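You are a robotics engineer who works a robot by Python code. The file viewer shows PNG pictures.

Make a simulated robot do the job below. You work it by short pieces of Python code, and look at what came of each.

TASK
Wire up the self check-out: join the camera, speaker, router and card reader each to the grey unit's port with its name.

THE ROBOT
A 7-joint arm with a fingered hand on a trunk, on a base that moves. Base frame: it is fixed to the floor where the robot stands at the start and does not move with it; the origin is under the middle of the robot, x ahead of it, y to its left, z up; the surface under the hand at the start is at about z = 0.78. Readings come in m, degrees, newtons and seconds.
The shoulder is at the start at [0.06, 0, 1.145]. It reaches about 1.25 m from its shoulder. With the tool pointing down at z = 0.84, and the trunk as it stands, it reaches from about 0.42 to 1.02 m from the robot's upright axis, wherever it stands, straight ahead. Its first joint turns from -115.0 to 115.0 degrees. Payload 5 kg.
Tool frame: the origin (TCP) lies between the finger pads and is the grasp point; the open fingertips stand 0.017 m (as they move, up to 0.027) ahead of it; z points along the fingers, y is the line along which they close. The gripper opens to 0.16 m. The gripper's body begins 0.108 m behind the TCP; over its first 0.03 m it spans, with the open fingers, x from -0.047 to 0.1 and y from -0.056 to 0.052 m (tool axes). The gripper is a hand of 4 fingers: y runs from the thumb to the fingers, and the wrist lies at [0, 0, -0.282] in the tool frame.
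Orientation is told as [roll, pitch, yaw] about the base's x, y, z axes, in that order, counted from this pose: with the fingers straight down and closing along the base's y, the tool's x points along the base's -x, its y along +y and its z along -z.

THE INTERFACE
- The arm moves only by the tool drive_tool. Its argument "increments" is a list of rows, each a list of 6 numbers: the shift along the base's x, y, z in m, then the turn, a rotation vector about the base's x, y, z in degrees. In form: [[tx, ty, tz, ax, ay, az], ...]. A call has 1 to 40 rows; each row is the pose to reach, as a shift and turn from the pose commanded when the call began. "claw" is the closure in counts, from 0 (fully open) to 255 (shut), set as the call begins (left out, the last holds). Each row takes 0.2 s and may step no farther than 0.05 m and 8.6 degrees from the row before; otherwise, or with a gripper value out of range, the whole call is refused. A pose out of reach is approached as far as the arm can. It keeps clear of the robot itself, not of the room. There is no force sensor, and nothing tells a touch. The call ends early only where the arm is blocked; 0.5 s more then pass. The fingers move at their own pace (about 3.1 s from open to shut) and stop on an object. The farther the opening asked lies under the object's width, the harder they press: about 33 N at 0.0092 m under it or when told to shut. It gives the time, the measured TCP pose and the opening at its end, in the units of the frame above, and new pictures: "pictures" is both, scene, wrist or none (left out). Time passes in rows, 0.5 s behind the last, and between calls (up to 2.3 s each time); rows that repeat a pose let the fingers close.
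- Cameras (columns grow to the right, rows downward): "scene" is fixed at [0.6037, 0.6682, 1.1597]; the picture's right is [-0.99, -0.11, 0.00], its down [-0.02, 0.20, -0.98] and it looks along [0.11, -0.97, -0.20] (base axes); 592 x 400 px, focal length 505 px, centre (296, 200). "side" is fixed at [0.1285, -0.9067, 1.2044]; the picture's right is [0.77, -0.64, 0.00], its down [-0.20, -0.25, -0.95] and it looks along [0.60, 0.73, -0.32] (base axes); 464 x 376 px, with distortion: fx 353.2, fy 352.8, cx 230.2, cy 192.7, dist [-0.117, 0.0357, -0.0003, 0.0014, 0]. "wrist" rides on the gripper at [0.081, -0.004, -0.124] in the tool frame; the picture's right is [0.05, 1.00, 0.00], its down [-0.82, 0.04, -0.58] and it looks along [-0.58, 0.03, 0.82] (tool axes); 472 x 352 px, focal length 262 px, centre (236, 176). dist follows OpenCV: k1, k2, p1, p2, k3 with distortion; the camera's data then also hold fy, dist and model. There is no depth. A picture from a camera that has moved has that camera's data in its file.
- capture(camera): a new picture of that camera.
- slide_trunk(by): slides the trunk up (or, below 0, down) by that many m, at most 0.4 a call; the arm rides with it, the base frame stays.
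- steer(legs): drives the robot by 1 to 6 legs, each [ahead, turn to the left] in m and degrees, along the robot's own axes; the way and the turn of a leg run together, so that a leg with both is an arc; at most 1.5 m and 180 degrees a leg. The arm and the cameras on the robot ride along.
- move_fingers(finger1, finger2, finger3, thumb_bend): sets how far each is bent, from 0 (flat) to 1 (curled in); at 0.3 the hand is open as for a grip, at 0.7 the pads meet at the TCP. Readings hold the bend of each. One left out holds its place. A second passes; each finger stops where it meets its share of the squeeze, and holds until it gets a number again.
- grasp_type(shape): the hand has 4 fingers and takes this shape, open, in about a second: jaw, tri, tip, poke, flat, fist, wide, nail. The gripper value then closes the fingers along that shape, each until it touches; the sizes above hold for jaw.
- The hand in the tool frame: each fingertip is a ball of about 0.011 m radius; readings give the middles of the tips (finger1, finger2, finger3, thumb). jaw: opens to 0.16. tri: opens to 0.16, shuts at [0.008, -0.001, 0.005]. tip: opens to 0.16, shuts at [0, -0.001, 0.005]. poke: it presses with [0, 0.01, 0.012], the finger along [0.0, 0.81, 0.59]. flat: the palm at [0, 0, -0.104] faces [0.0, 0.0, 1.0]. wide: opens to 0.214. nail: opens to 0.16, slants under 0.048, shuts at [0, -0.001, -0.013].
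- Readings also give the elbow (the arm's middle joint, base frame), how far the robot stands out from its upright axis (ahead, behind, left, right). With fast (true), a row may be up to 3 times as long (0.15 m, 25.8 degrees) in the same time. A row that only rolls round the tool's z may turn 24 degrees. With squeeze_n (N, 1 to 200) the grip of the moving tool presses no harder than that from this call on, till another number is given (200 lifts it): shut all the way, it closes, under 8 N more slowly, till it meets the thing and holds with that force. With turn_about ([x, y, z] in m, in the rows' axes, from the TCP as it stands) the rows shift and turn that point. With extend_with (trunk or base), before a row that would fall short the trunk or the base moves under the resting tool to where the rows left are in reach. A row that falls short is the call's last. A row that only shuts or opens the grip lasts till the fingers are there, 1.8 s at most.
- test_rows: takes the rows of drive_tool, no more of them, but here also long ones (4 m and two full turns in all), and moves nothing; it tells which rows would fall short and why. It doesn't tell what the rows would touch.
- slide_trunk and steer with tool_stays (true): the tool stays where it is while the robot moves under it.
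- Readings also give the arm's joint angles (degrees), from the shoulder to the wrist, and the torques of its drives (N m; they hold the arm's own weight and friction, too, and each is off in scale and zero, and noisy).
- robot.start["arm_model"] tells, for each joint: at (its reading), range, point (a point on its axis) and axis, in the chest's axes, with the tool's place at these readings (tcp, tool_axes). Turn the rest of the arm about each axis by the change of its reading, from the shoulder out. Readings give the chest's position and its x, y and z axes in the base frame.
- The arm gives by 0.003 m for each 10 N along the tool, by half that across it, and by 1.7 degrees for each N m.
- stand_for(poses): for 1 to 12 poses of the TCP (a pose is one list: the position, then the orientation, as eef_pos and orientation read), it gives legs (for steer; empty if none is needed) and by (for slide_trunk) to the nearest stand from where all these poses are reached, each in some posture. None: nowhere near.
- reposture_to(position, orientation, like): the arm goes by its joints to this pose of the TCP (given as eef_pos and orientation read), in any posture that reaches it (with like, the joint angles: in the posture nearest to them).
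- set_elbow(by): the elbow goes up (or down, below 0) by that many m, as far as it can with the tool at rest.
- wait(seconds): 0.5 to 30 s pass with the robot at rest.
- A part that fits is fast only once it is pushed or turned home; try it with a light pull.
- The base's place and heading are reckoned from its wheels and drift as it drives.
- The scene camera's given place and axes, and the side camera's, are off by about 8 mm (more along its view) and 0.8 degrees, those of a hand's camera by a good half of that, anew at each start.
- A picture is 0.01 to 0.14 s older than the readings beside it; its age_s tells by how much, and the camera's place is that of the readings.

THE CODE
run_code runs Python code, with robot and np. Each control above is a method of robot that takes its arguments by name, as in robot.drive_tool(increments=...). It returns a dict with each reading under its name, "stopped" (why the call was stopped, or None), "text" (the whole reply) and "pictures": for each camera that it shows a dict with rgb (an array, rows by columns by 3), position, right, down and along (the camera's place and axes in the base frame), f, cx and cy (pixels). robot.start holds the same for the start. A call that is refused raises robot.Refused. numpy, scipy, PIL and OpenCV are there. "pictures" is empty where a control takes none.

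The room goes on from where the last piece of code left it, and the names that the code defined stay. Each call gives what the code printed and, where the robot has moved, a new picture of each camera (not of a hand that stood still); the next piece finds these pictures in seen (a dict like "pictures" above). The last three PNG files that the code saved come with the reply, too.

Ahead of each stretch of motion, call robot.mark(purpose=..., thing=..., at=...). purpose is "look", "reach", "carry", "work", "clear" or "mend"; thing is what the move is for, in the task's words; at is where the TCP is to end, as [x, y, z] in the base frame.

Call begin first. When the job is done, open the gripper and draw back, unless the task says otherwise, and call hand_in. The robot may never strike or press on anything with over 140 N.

Request:
begin()

```text
The code runs in /workdir/runs/start0.
t: 0.0
eef_pos: [0.4846, -0.4584, 1.1721]
orientation: [-0.1, 0.0, 0.0]
gripper_width: 0.1599
shape: jaw
bend: [0.3, 0.3, 0.3, 0.3]
fingertips: [[0.0298, 0.0896, 0.0067], [0.0003, 0.0899, 0.0071], [-0.0307, 0.0899, 0.0073], [-0.0004, -0.0919, 0.0041]]
joint angles: [62.1, 17.9, 18.6, 97.7, -6.3, 65.3, -131.8]
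joint torques: [-0.19, -30.53, -4.23, -15.6, 0.04, -0.35, -0.55]
elbow: [0.161, -0.1654, 1.6065]
trunk travel left (down, up): [-0.5, 0.49]
robot x, y, heading: [-0.0018, -0.0005, -0.1]
stands out: [0.55, 0.31, 0.35, 0.567]
chest position: [0.0005, 0.0004, 1.1444]
chest axes: [[1.0, 0.0, 0.0], [0.0, 1.0, 0.0001], [0.0, -0.0001, 1.0]]
at 0 s; pictures: scene, wrist, side
```

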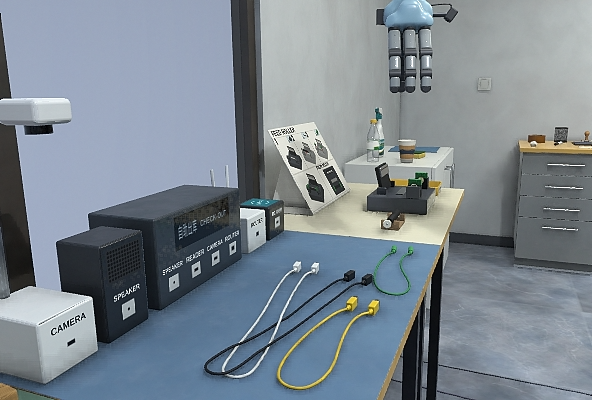

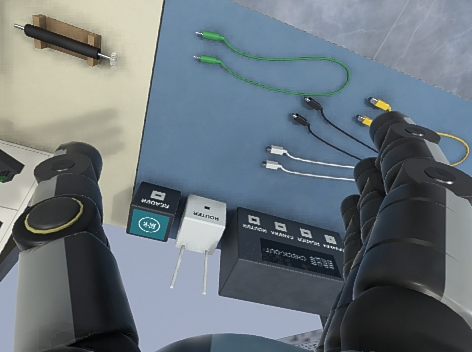

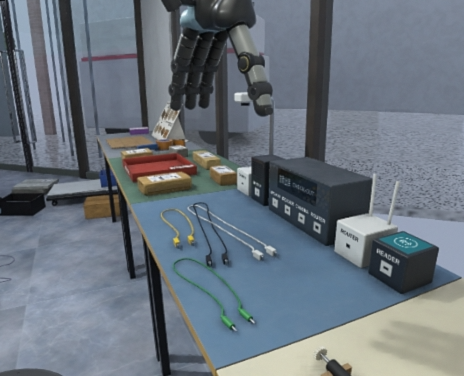

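```python
from PIL import Image
import cv2, json
S=robot.start
print(S.keys())
for k,v in S.items():
    if k not in('pictures','text'): print(k,v)
for c,p in S['pictures'].items():
    print(c,{k:v for k,v in p.items() if k!='rgb'})
def up(p,name,box=None,s=3):
    im=Image.fromarray(p['rgb'] if isinstance(p,dict) else p)
    if box: im=im.crop(box)
    im=im.resize((int(im.width*s),int(im.height*s)),Image.LANCZOS); im.save(name)
P0=S['pictures']
up(P0['scene'],'a.png',(0,150,460,400),3.5)
up(P0['wrist'],'b.png',(100,0,472,320),4)
up(P0['side'],'c.png',(140,130,464,376),4.5)
```

```text
dict_keys(['stopped', 'text', 't', 'eef_pos', 'orientation', 'gripper_width', 'shape', 'bend', 'fingertips', 'joint angles', 'joint torques', 'elbow', 'trunk travel left (down, up)', 'robot x, y, heading', 'stands out', 'chest position', 'chest axes', 'pictures', 'arm_model'])
stopped None
t 0.0
eef_pos [0.4846, -0.4584, 1.1721]
orientation [-0.1, 0.0, 0.0]
gripper_width 0.1599
shape jaw
bend [0.3, 0.3, 0.3, 0.3]
fingertips [[0.0298, 0.0896, 0.0067], [0.0003, 0.0899, 0.0071], [-0.0307, 0.0899, 0.0073], [-0.0004, -0.0919, 0.0041]]
joint angles [62.1, 17.9, 18.6, 97.7, -6.3, 65.3, -131.8]
joint torques [-0.19, -30.53, -4.23, -15.6, 0.04, -0.35, -0.55]
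elbow [0.161, -0.1654, 1.6065]
trunk travel left (down, up) [-0.5, 0.49]
robot x, y, heading [-0.0018, -0.0005, -0.1]
stands out [0.55, 0.31, 0.35, 0.567]
chest position [0.0005, 0.0004, 1.1444]
chest axes [[1.0, 0.0, 0.0], [0.0, 1.0, 0.0001], [0.0, -0.0001, 1.0]]
arm_model {'at': [62.07, 17.94, 18.57, 97.74, -6.25, 65.27, -131.76], 'range': [[-112.0, 112.0], [-18.0, 155.0], [-147.0, 147.0], [2.0, 147.0], [-164.0, 164.0], [-115.0, 115.0], [-172.0, 172.0]], 'point': [[0.06, 0.0001, -0.0999], [0.0599, 0.0001, 0.0001], [0.0815, -0.0406, 0.1426], [0.1623, -0.1636, 0.4624], [0.2726, -0.2683, 0.4399], [0.485, -0.4579, 0.3092], [0.4851, -0.458, 0.2392]], 'axis': [[0.0, -0.0001, -1.0], [0.8835, 0.4684, 0.0], [0.1442, -0.272, 0.9514], [0.6956, 0.7117, 0.098], [0.678, -0.6052, -0.4172], [0.6655, 0.7464, -0.001], [0.0003, -0.0016, -1.0]], 'slides': [False, False, False, False, False, False, False], 'tcp': [0.4851, -0.4583, 0.0275], 'tool_axes': [[-1.0, -0.0007, -0.0003], [-0.0007, 1.0, -0.0016], [0.0003, -0.0016, -1.0]]}
scene {'position': array([0.6037, 0.6682, 1.1597]), 'right': array([-0.9936, -0.1132,  0.    ]), 'down': array([-0.0229,  0.2008, -0.9794]), 'along': array([ 0.1108, -0.9731, -0.2021]), 'f': 504.7, 'cx': 296.0, 'cy': 200.0, 'age_s': 0.028}
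wrist {'position': array([ 0.4031, -0.4642,  1.2964]), 'right': array([-5.160e-02,  9.986e-01, -2.000e-04]), 'down': array([0.8157, 0.0422, 0.577 ]), 'along': array([ 0.5762,  0.0296, -0.8168]), 'f': 261.6, 'cx': 236.0, 'cy': 176.0, 'age_s': 0.038}
side {'position': array([ 0.1285, -0.9067,  1.2044]), 'right': array([ 0.7721, -0.6356,  0.    ]), 'down': array([-0.2026, -0.2461, -0.9478]), 'along': array([ 0.6024,  0.7318, -0.3188]), 'f': 353.2, 'cx': 230.2, 'cy': 192.7, 'fy': 352.8, 'dist': array([-0.117 ,  0.0357, -0.0003,  0.0014,  0.    ]), 'model': 'radial', 'age_s': 0.019}
at 0 s; pictures: a.png, b.png, c.png
```

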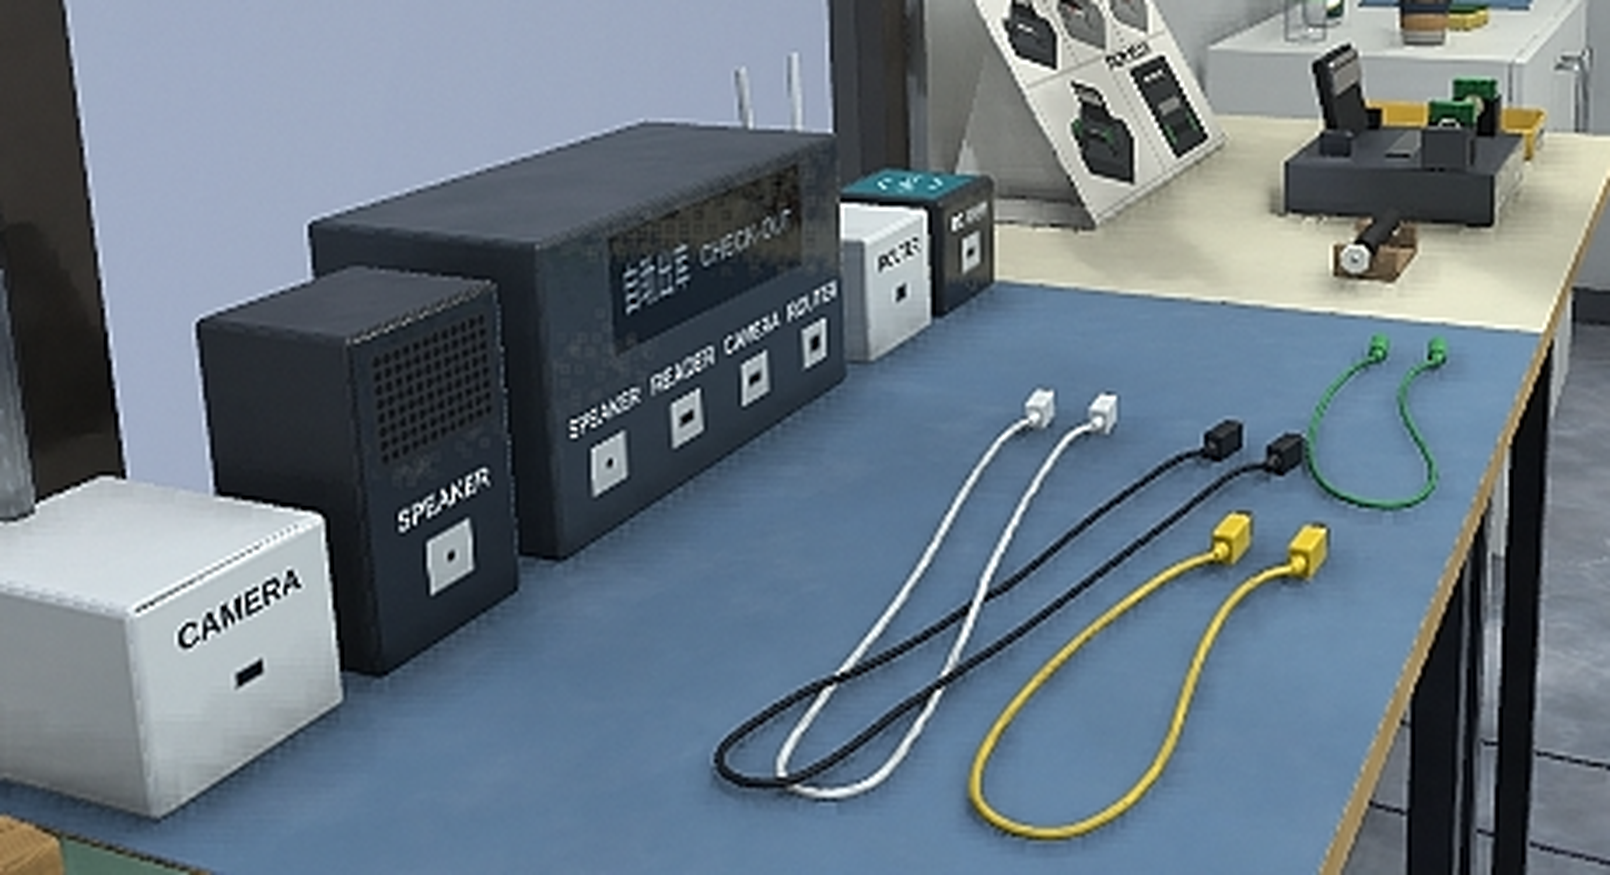

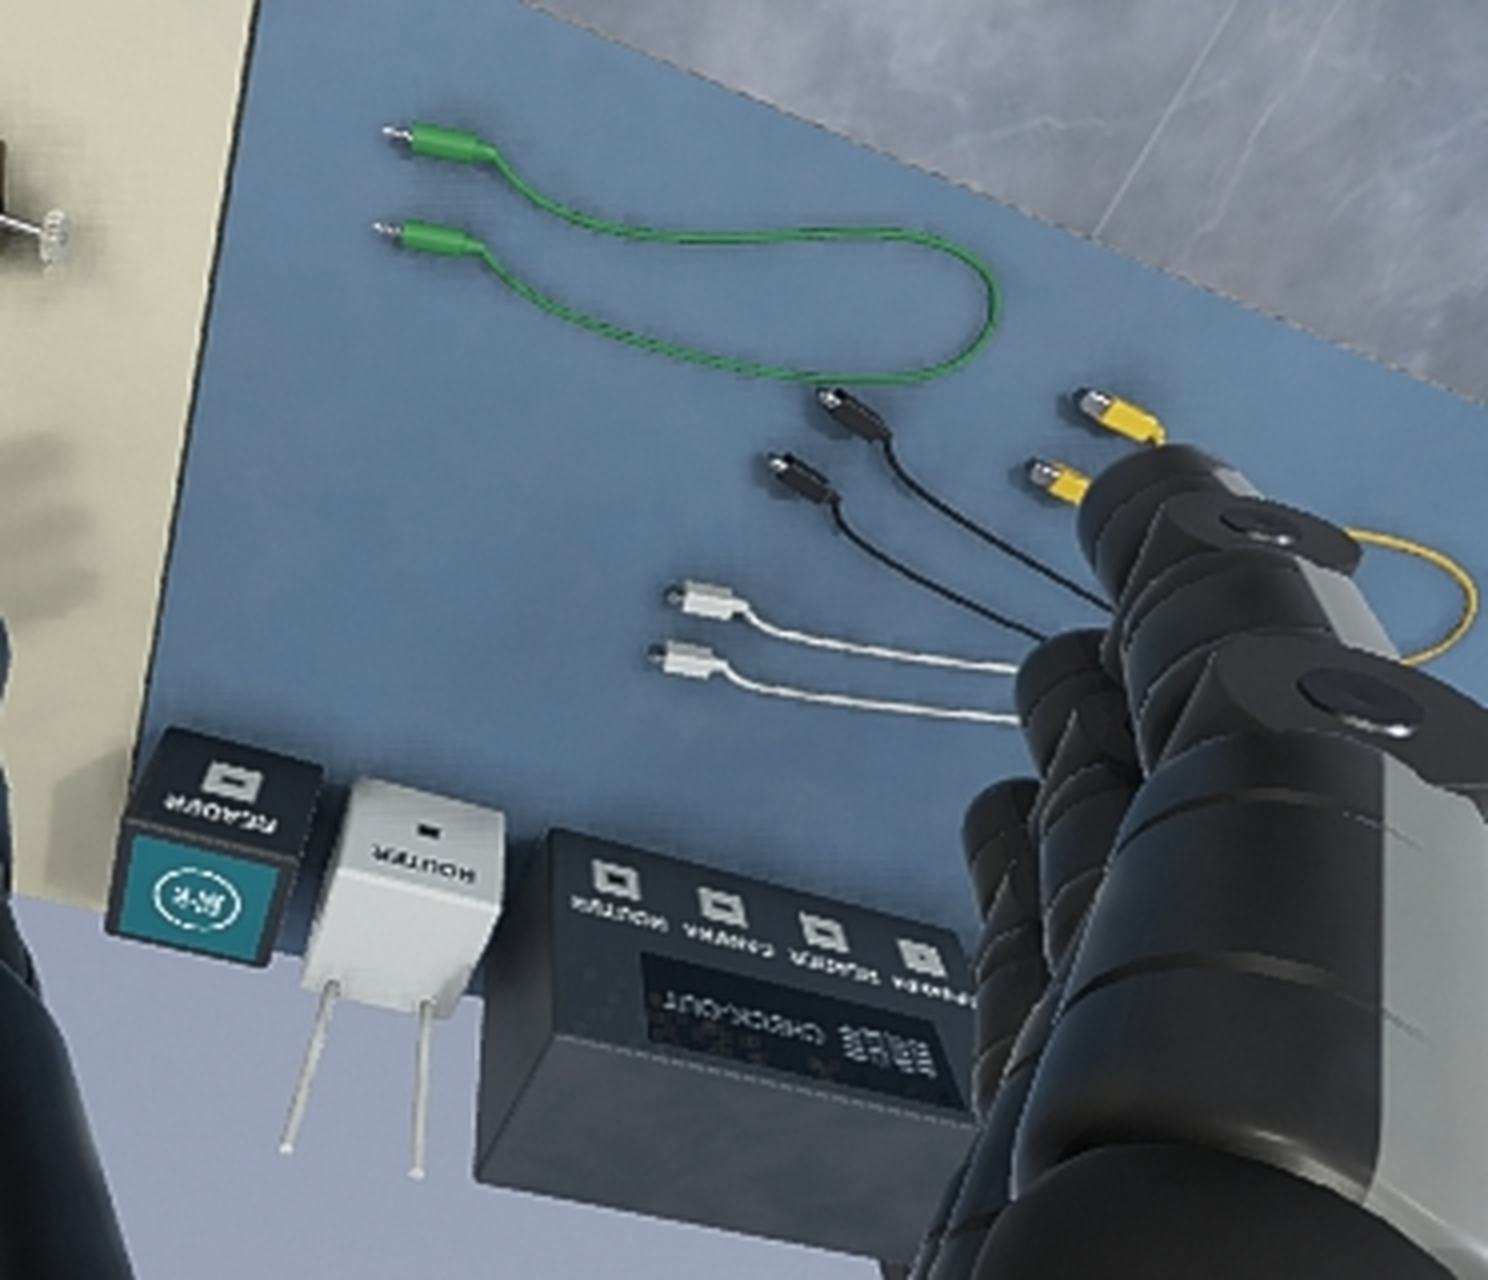

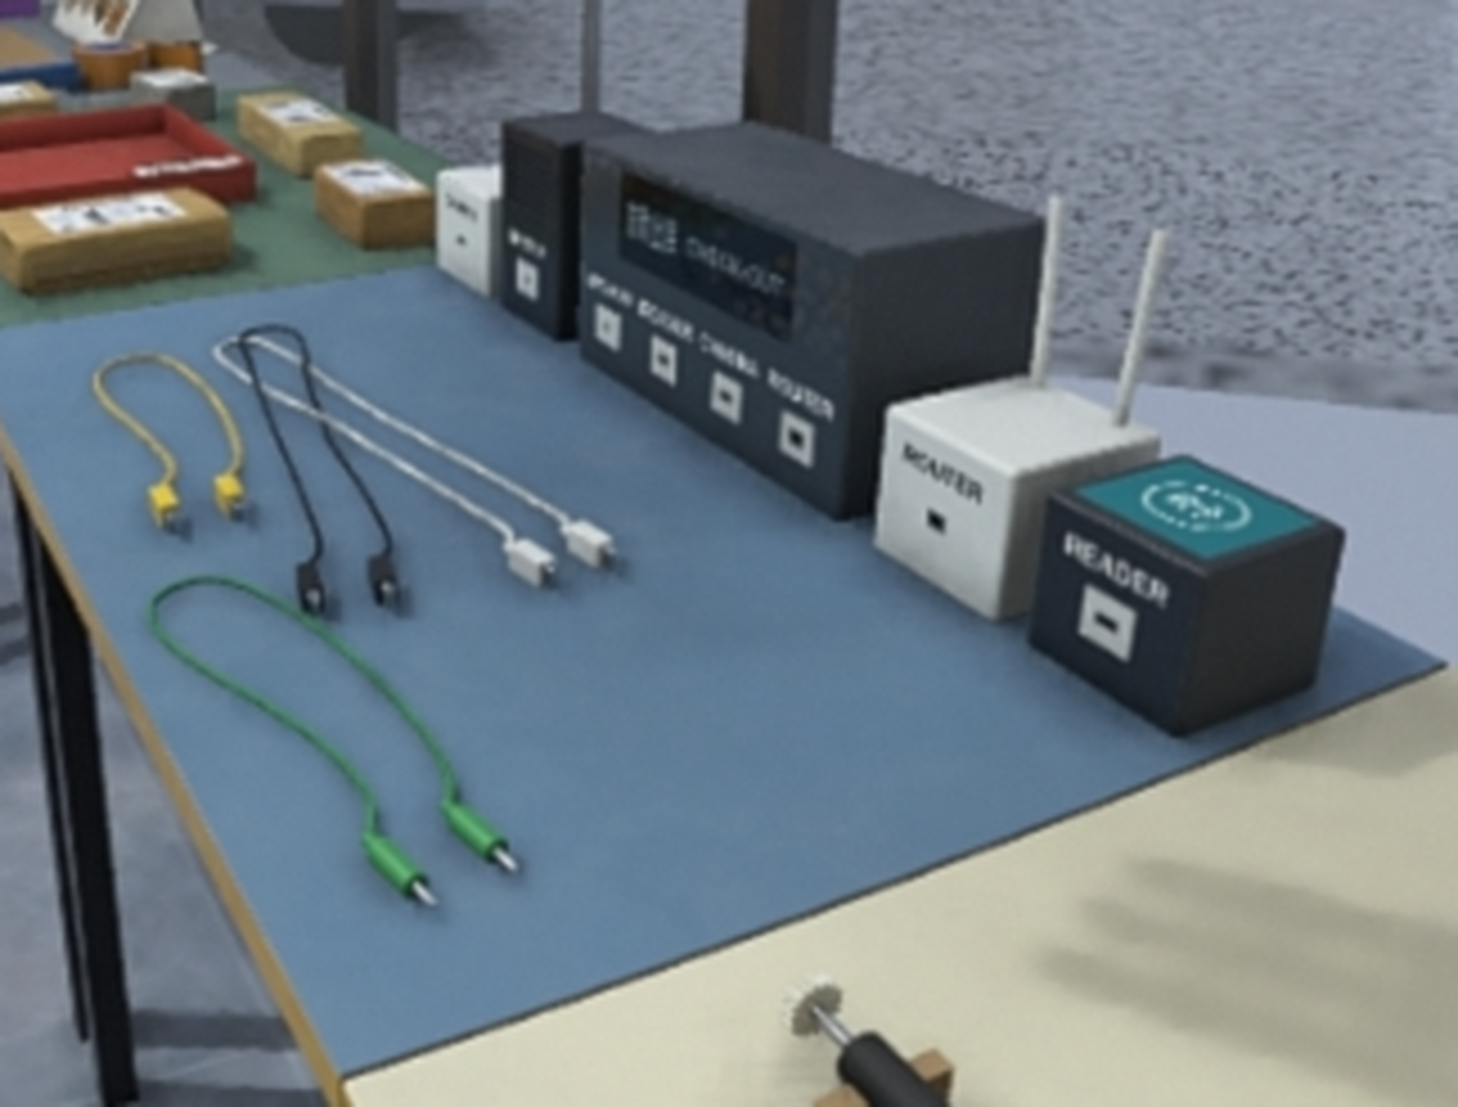

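```python
from PIL import ImageDraw
def crop(p,box,s=8,grid=10,marks=None,gam=1.0):
    a=p['rgb'] if isinstance(p,dict) else p
    if gam!=1.0: a=(255*(a/255.)**gam).astype(np.uint8)
    im=Image.fromarray(a).crop(box)
    im=im.resize((im.width*s,im.height*s),Image.BICUBIC)
    d=ImageDraw.Draw(im)
    # coordinates: continuous, pixel i covers [i,i+1)
    if grid:
        for x in range((box[0]+grid-1)//grid*grid,box[2],grid):
            X=(x-box[0])*s; d.line([(X,0),(X,8)],fill=(255,0,0)); d.text((X+2,8),str(x),fill=(255,60,0))
            for y in range((box[1]+grid-1)//grid*grid,box[3],grid):
                Y=(y-box[1])*s; d.ellipse([X-1,Y-1,X+1,Y+1],fill=(255,0,0))
        for y in range((box[1]+grid-1)//grid*grid,box[3],grid):
            Y=(y-box[1])*s; d.line([(0,Y),(8,Y)],fill=(255,0,0)); d.text((10,Y-5),str(y),fill=(255,60,0))
    if marks is not None:
        for m in marks:
            X=(m[0]-box[0])*s;Y=(m[1]-box[1])*s
            d.line([(X-4,Y),(X+4,Y)],fill=(255,0,255));d.line([(X,Y-4),(X,Y+4)],fill=(255,0,255))
    return im
crop(P0['scene'],(140,180,300,320),10,gam=0.8).save('a.png')
crop(P0['scene'],(0,220,160,390),8,gam=0.8).save('b.png')
crop(P0['scene'],(280,235,430,325),10,gam=0.8).save('c.png')
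```

```text
at 0 s; pictures: a.png, b.png, c.png
```

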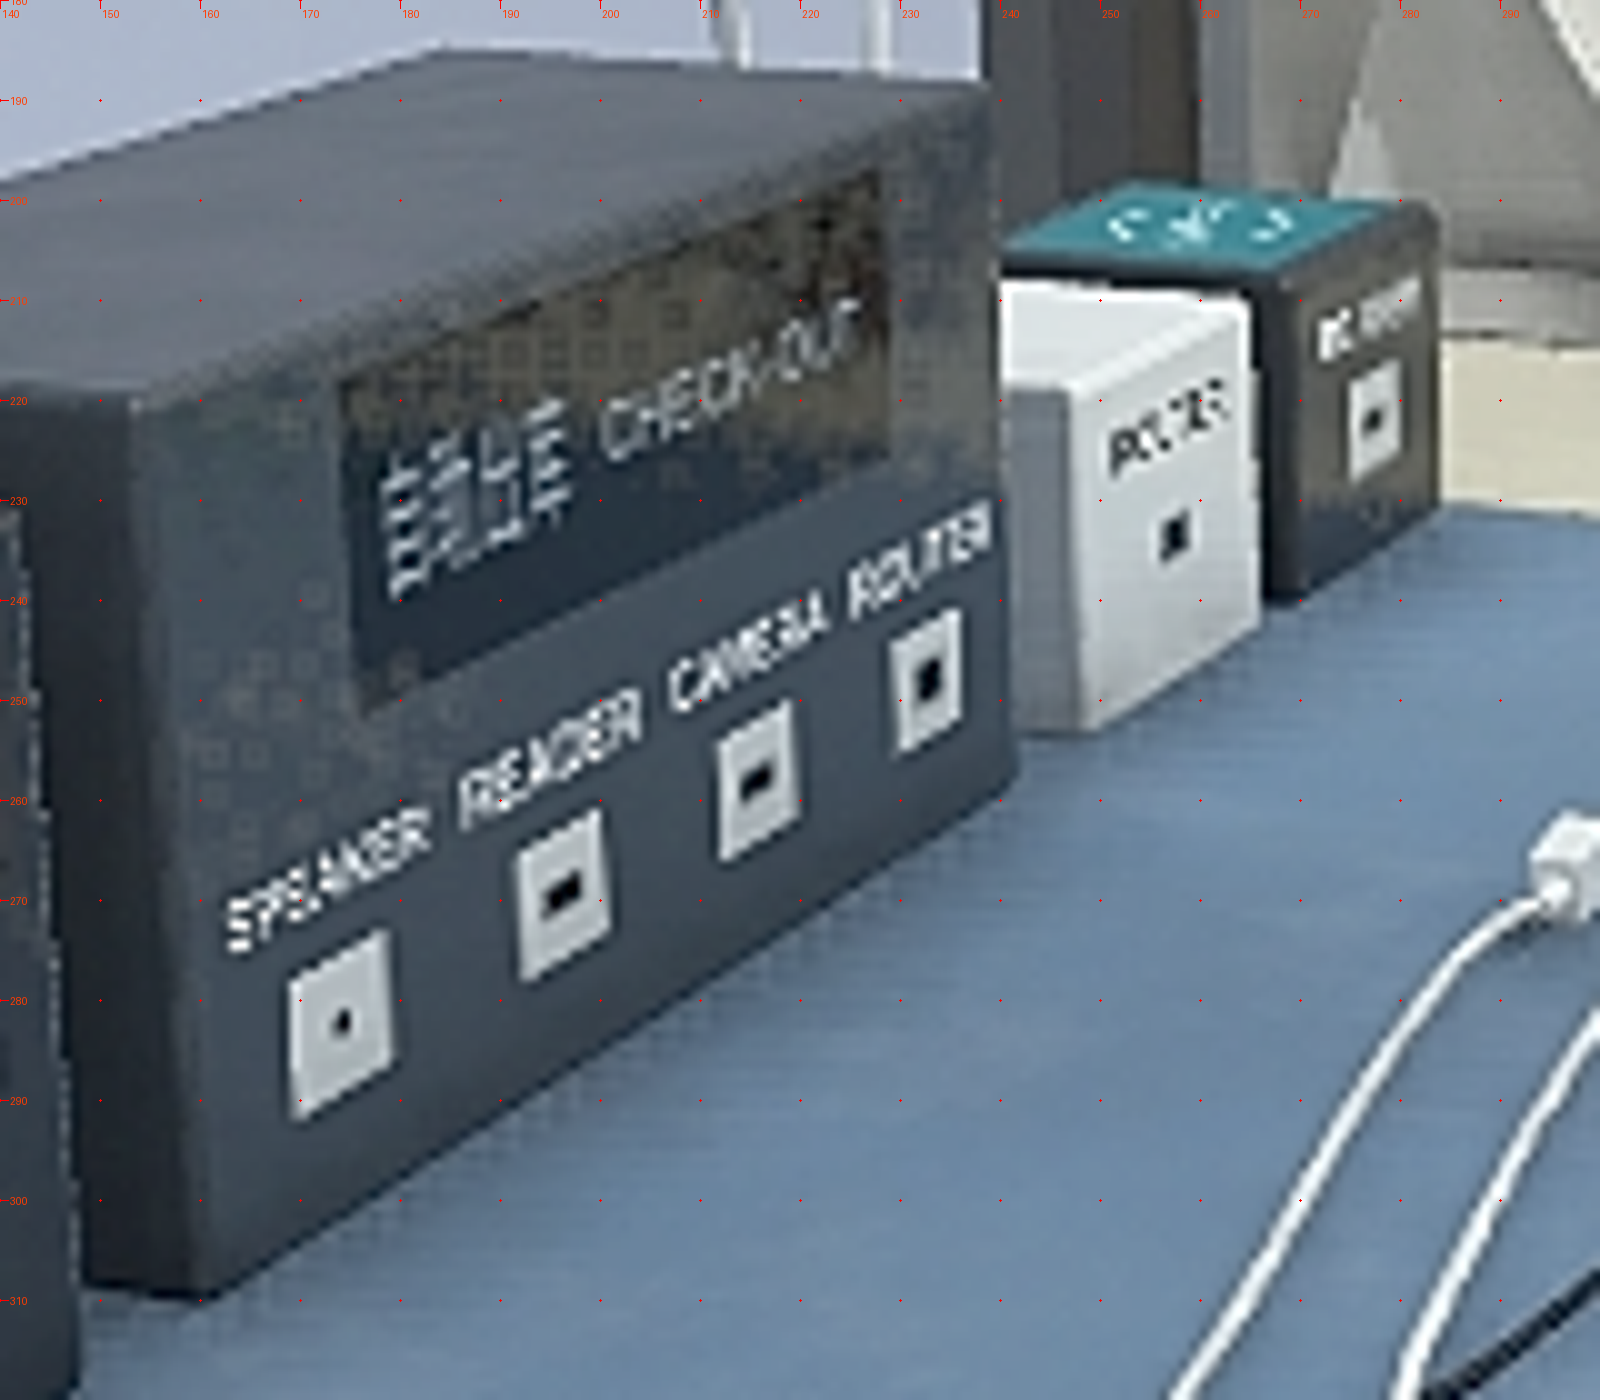

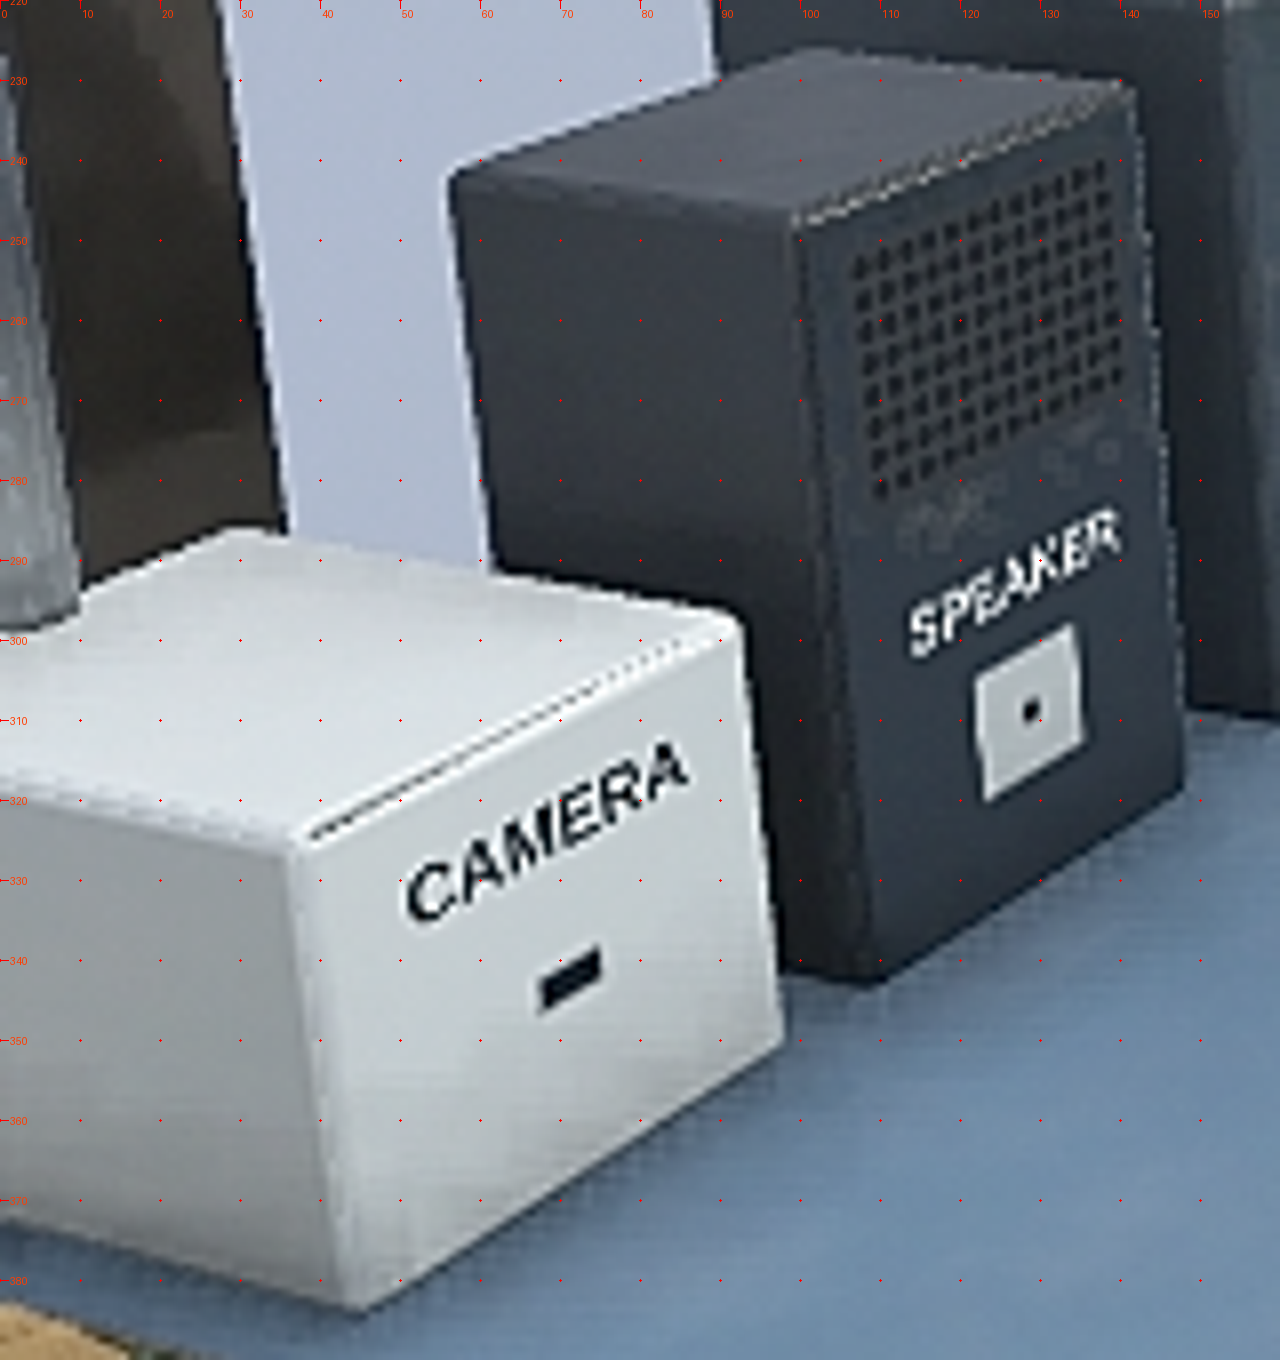

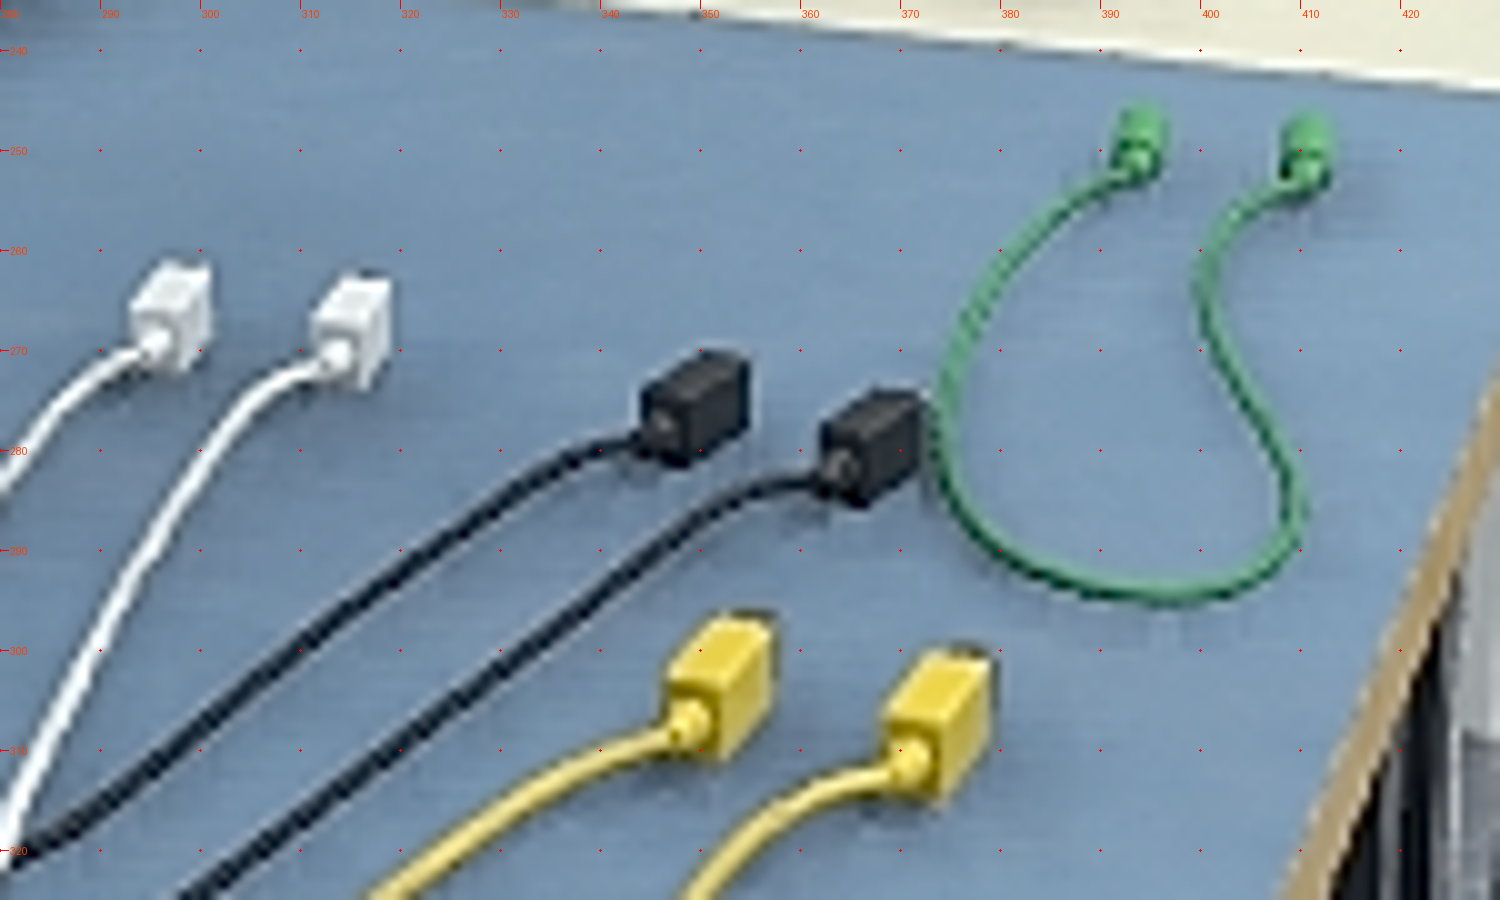

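```python
crop(P0['wrist'],(120,170,260,305),10,gam=0.8).save('a.png')
crop(P0['wrist'],(210,190,360,305),10,gam=0.8).save('b.png')
crop(P0['wrist'],(250,85,400,185),10,gam=0.8).save('c.png')
```

```text
at 0 s; pictures: a.png, b.png, c.png
```

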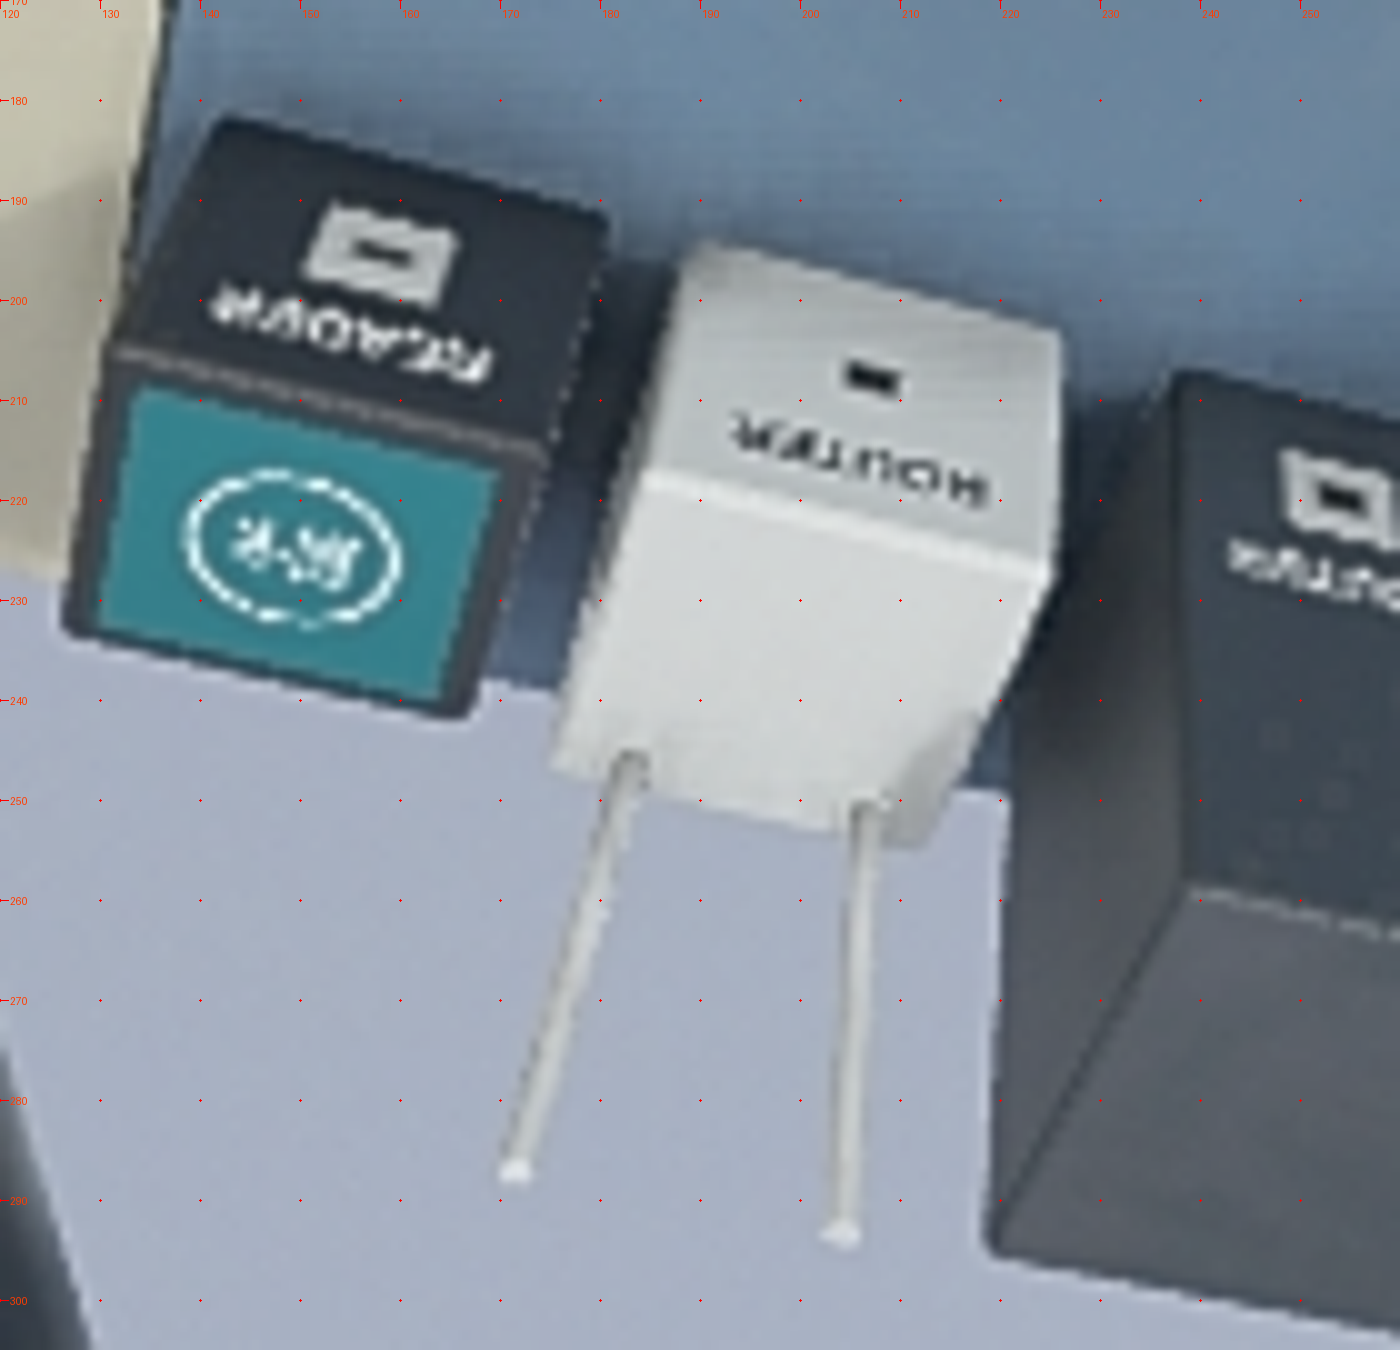

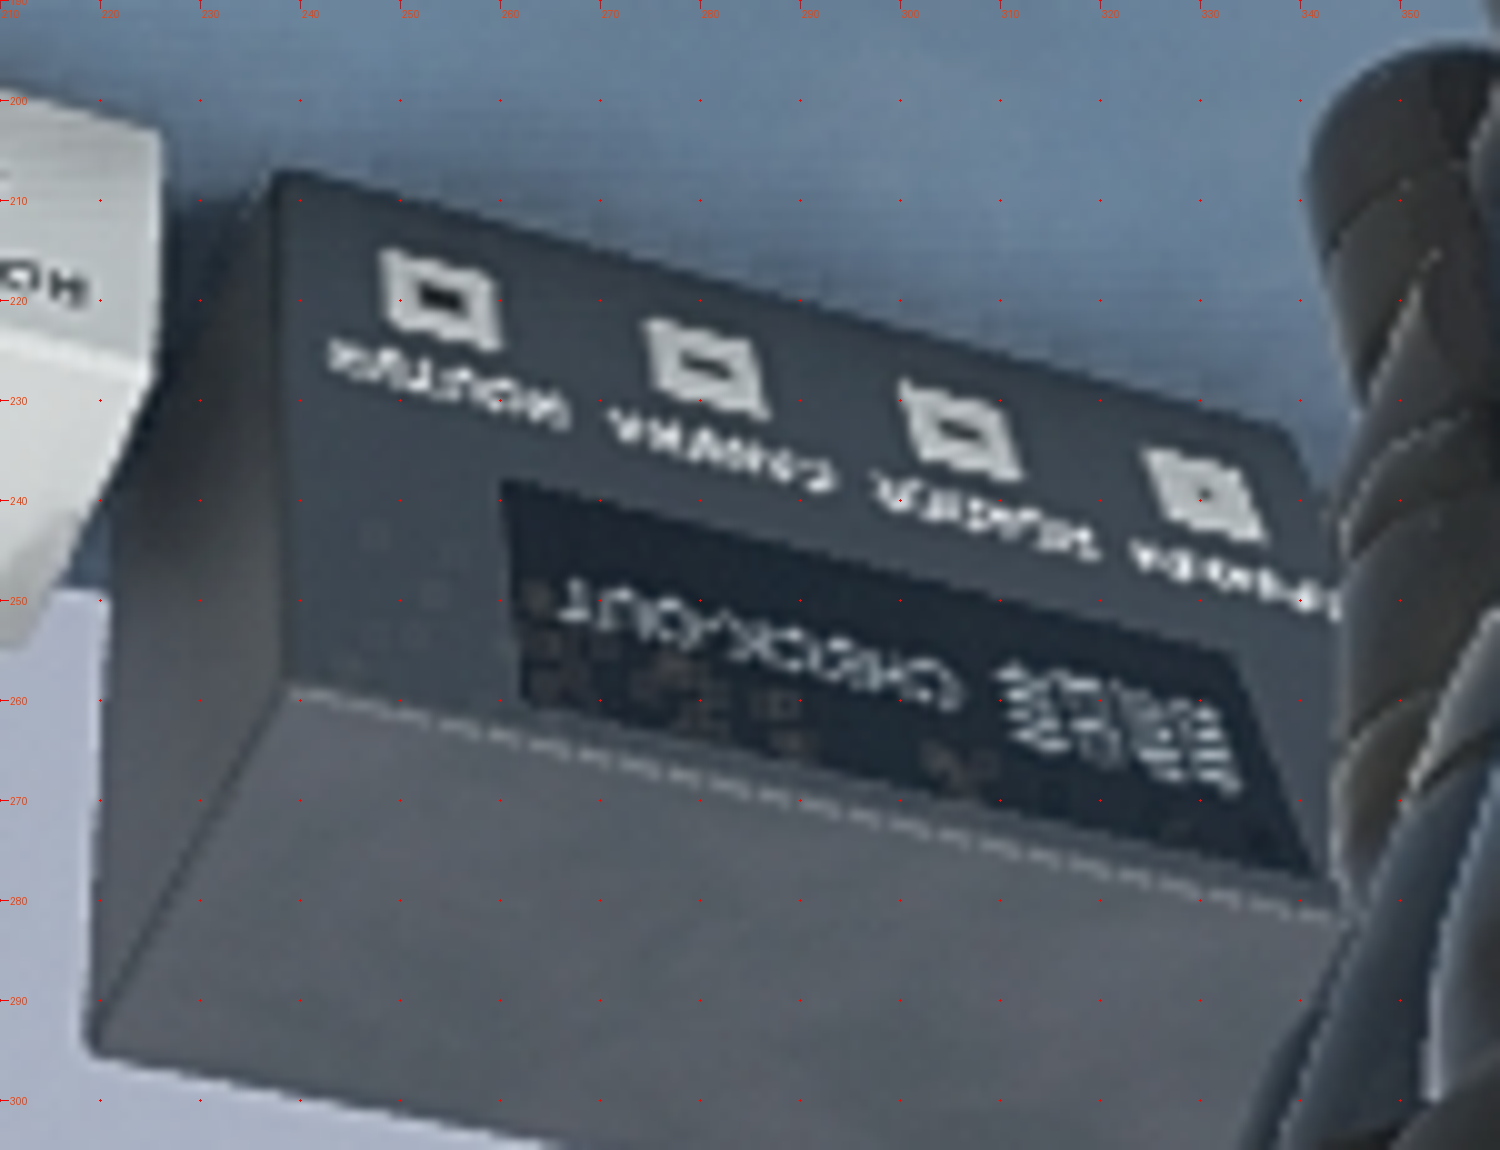

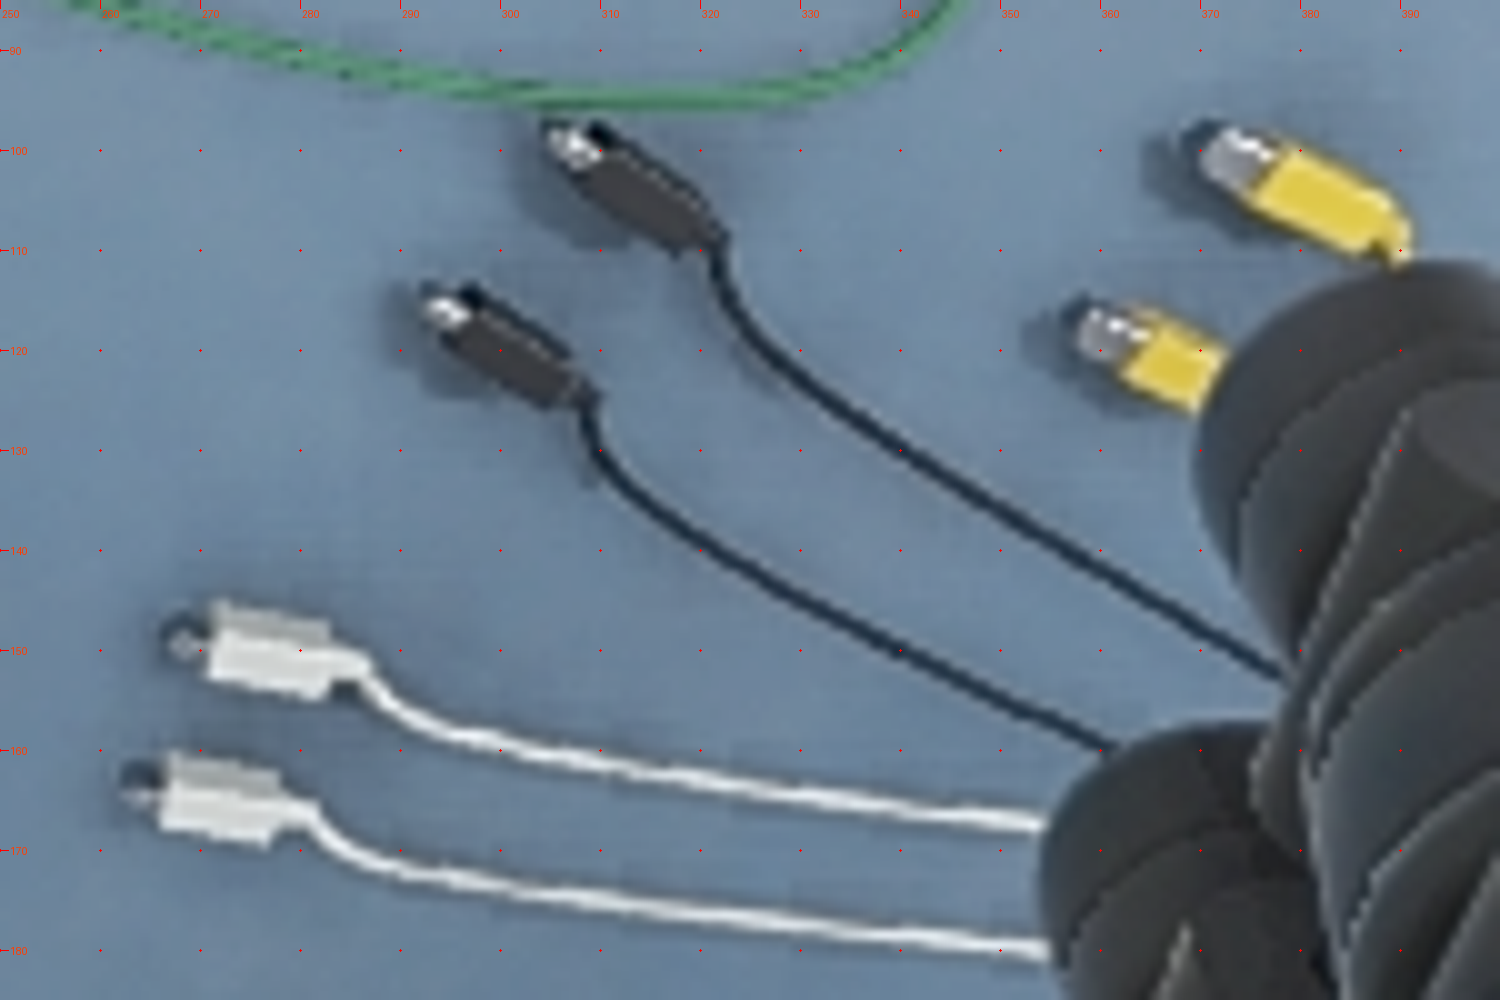

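```python
crop(P0['side'],(230,150,380,260),10,gam=0.8).save('a.png')
crop(P0['side'],(320,170,464,300),10,gam=0.8).save('b.png')
crop(P0['side'],(160,225,290,340),10,gam=0.8).save('c.png')
```

```text
at 0 s; pictures: a.png, b.png, c.png
```

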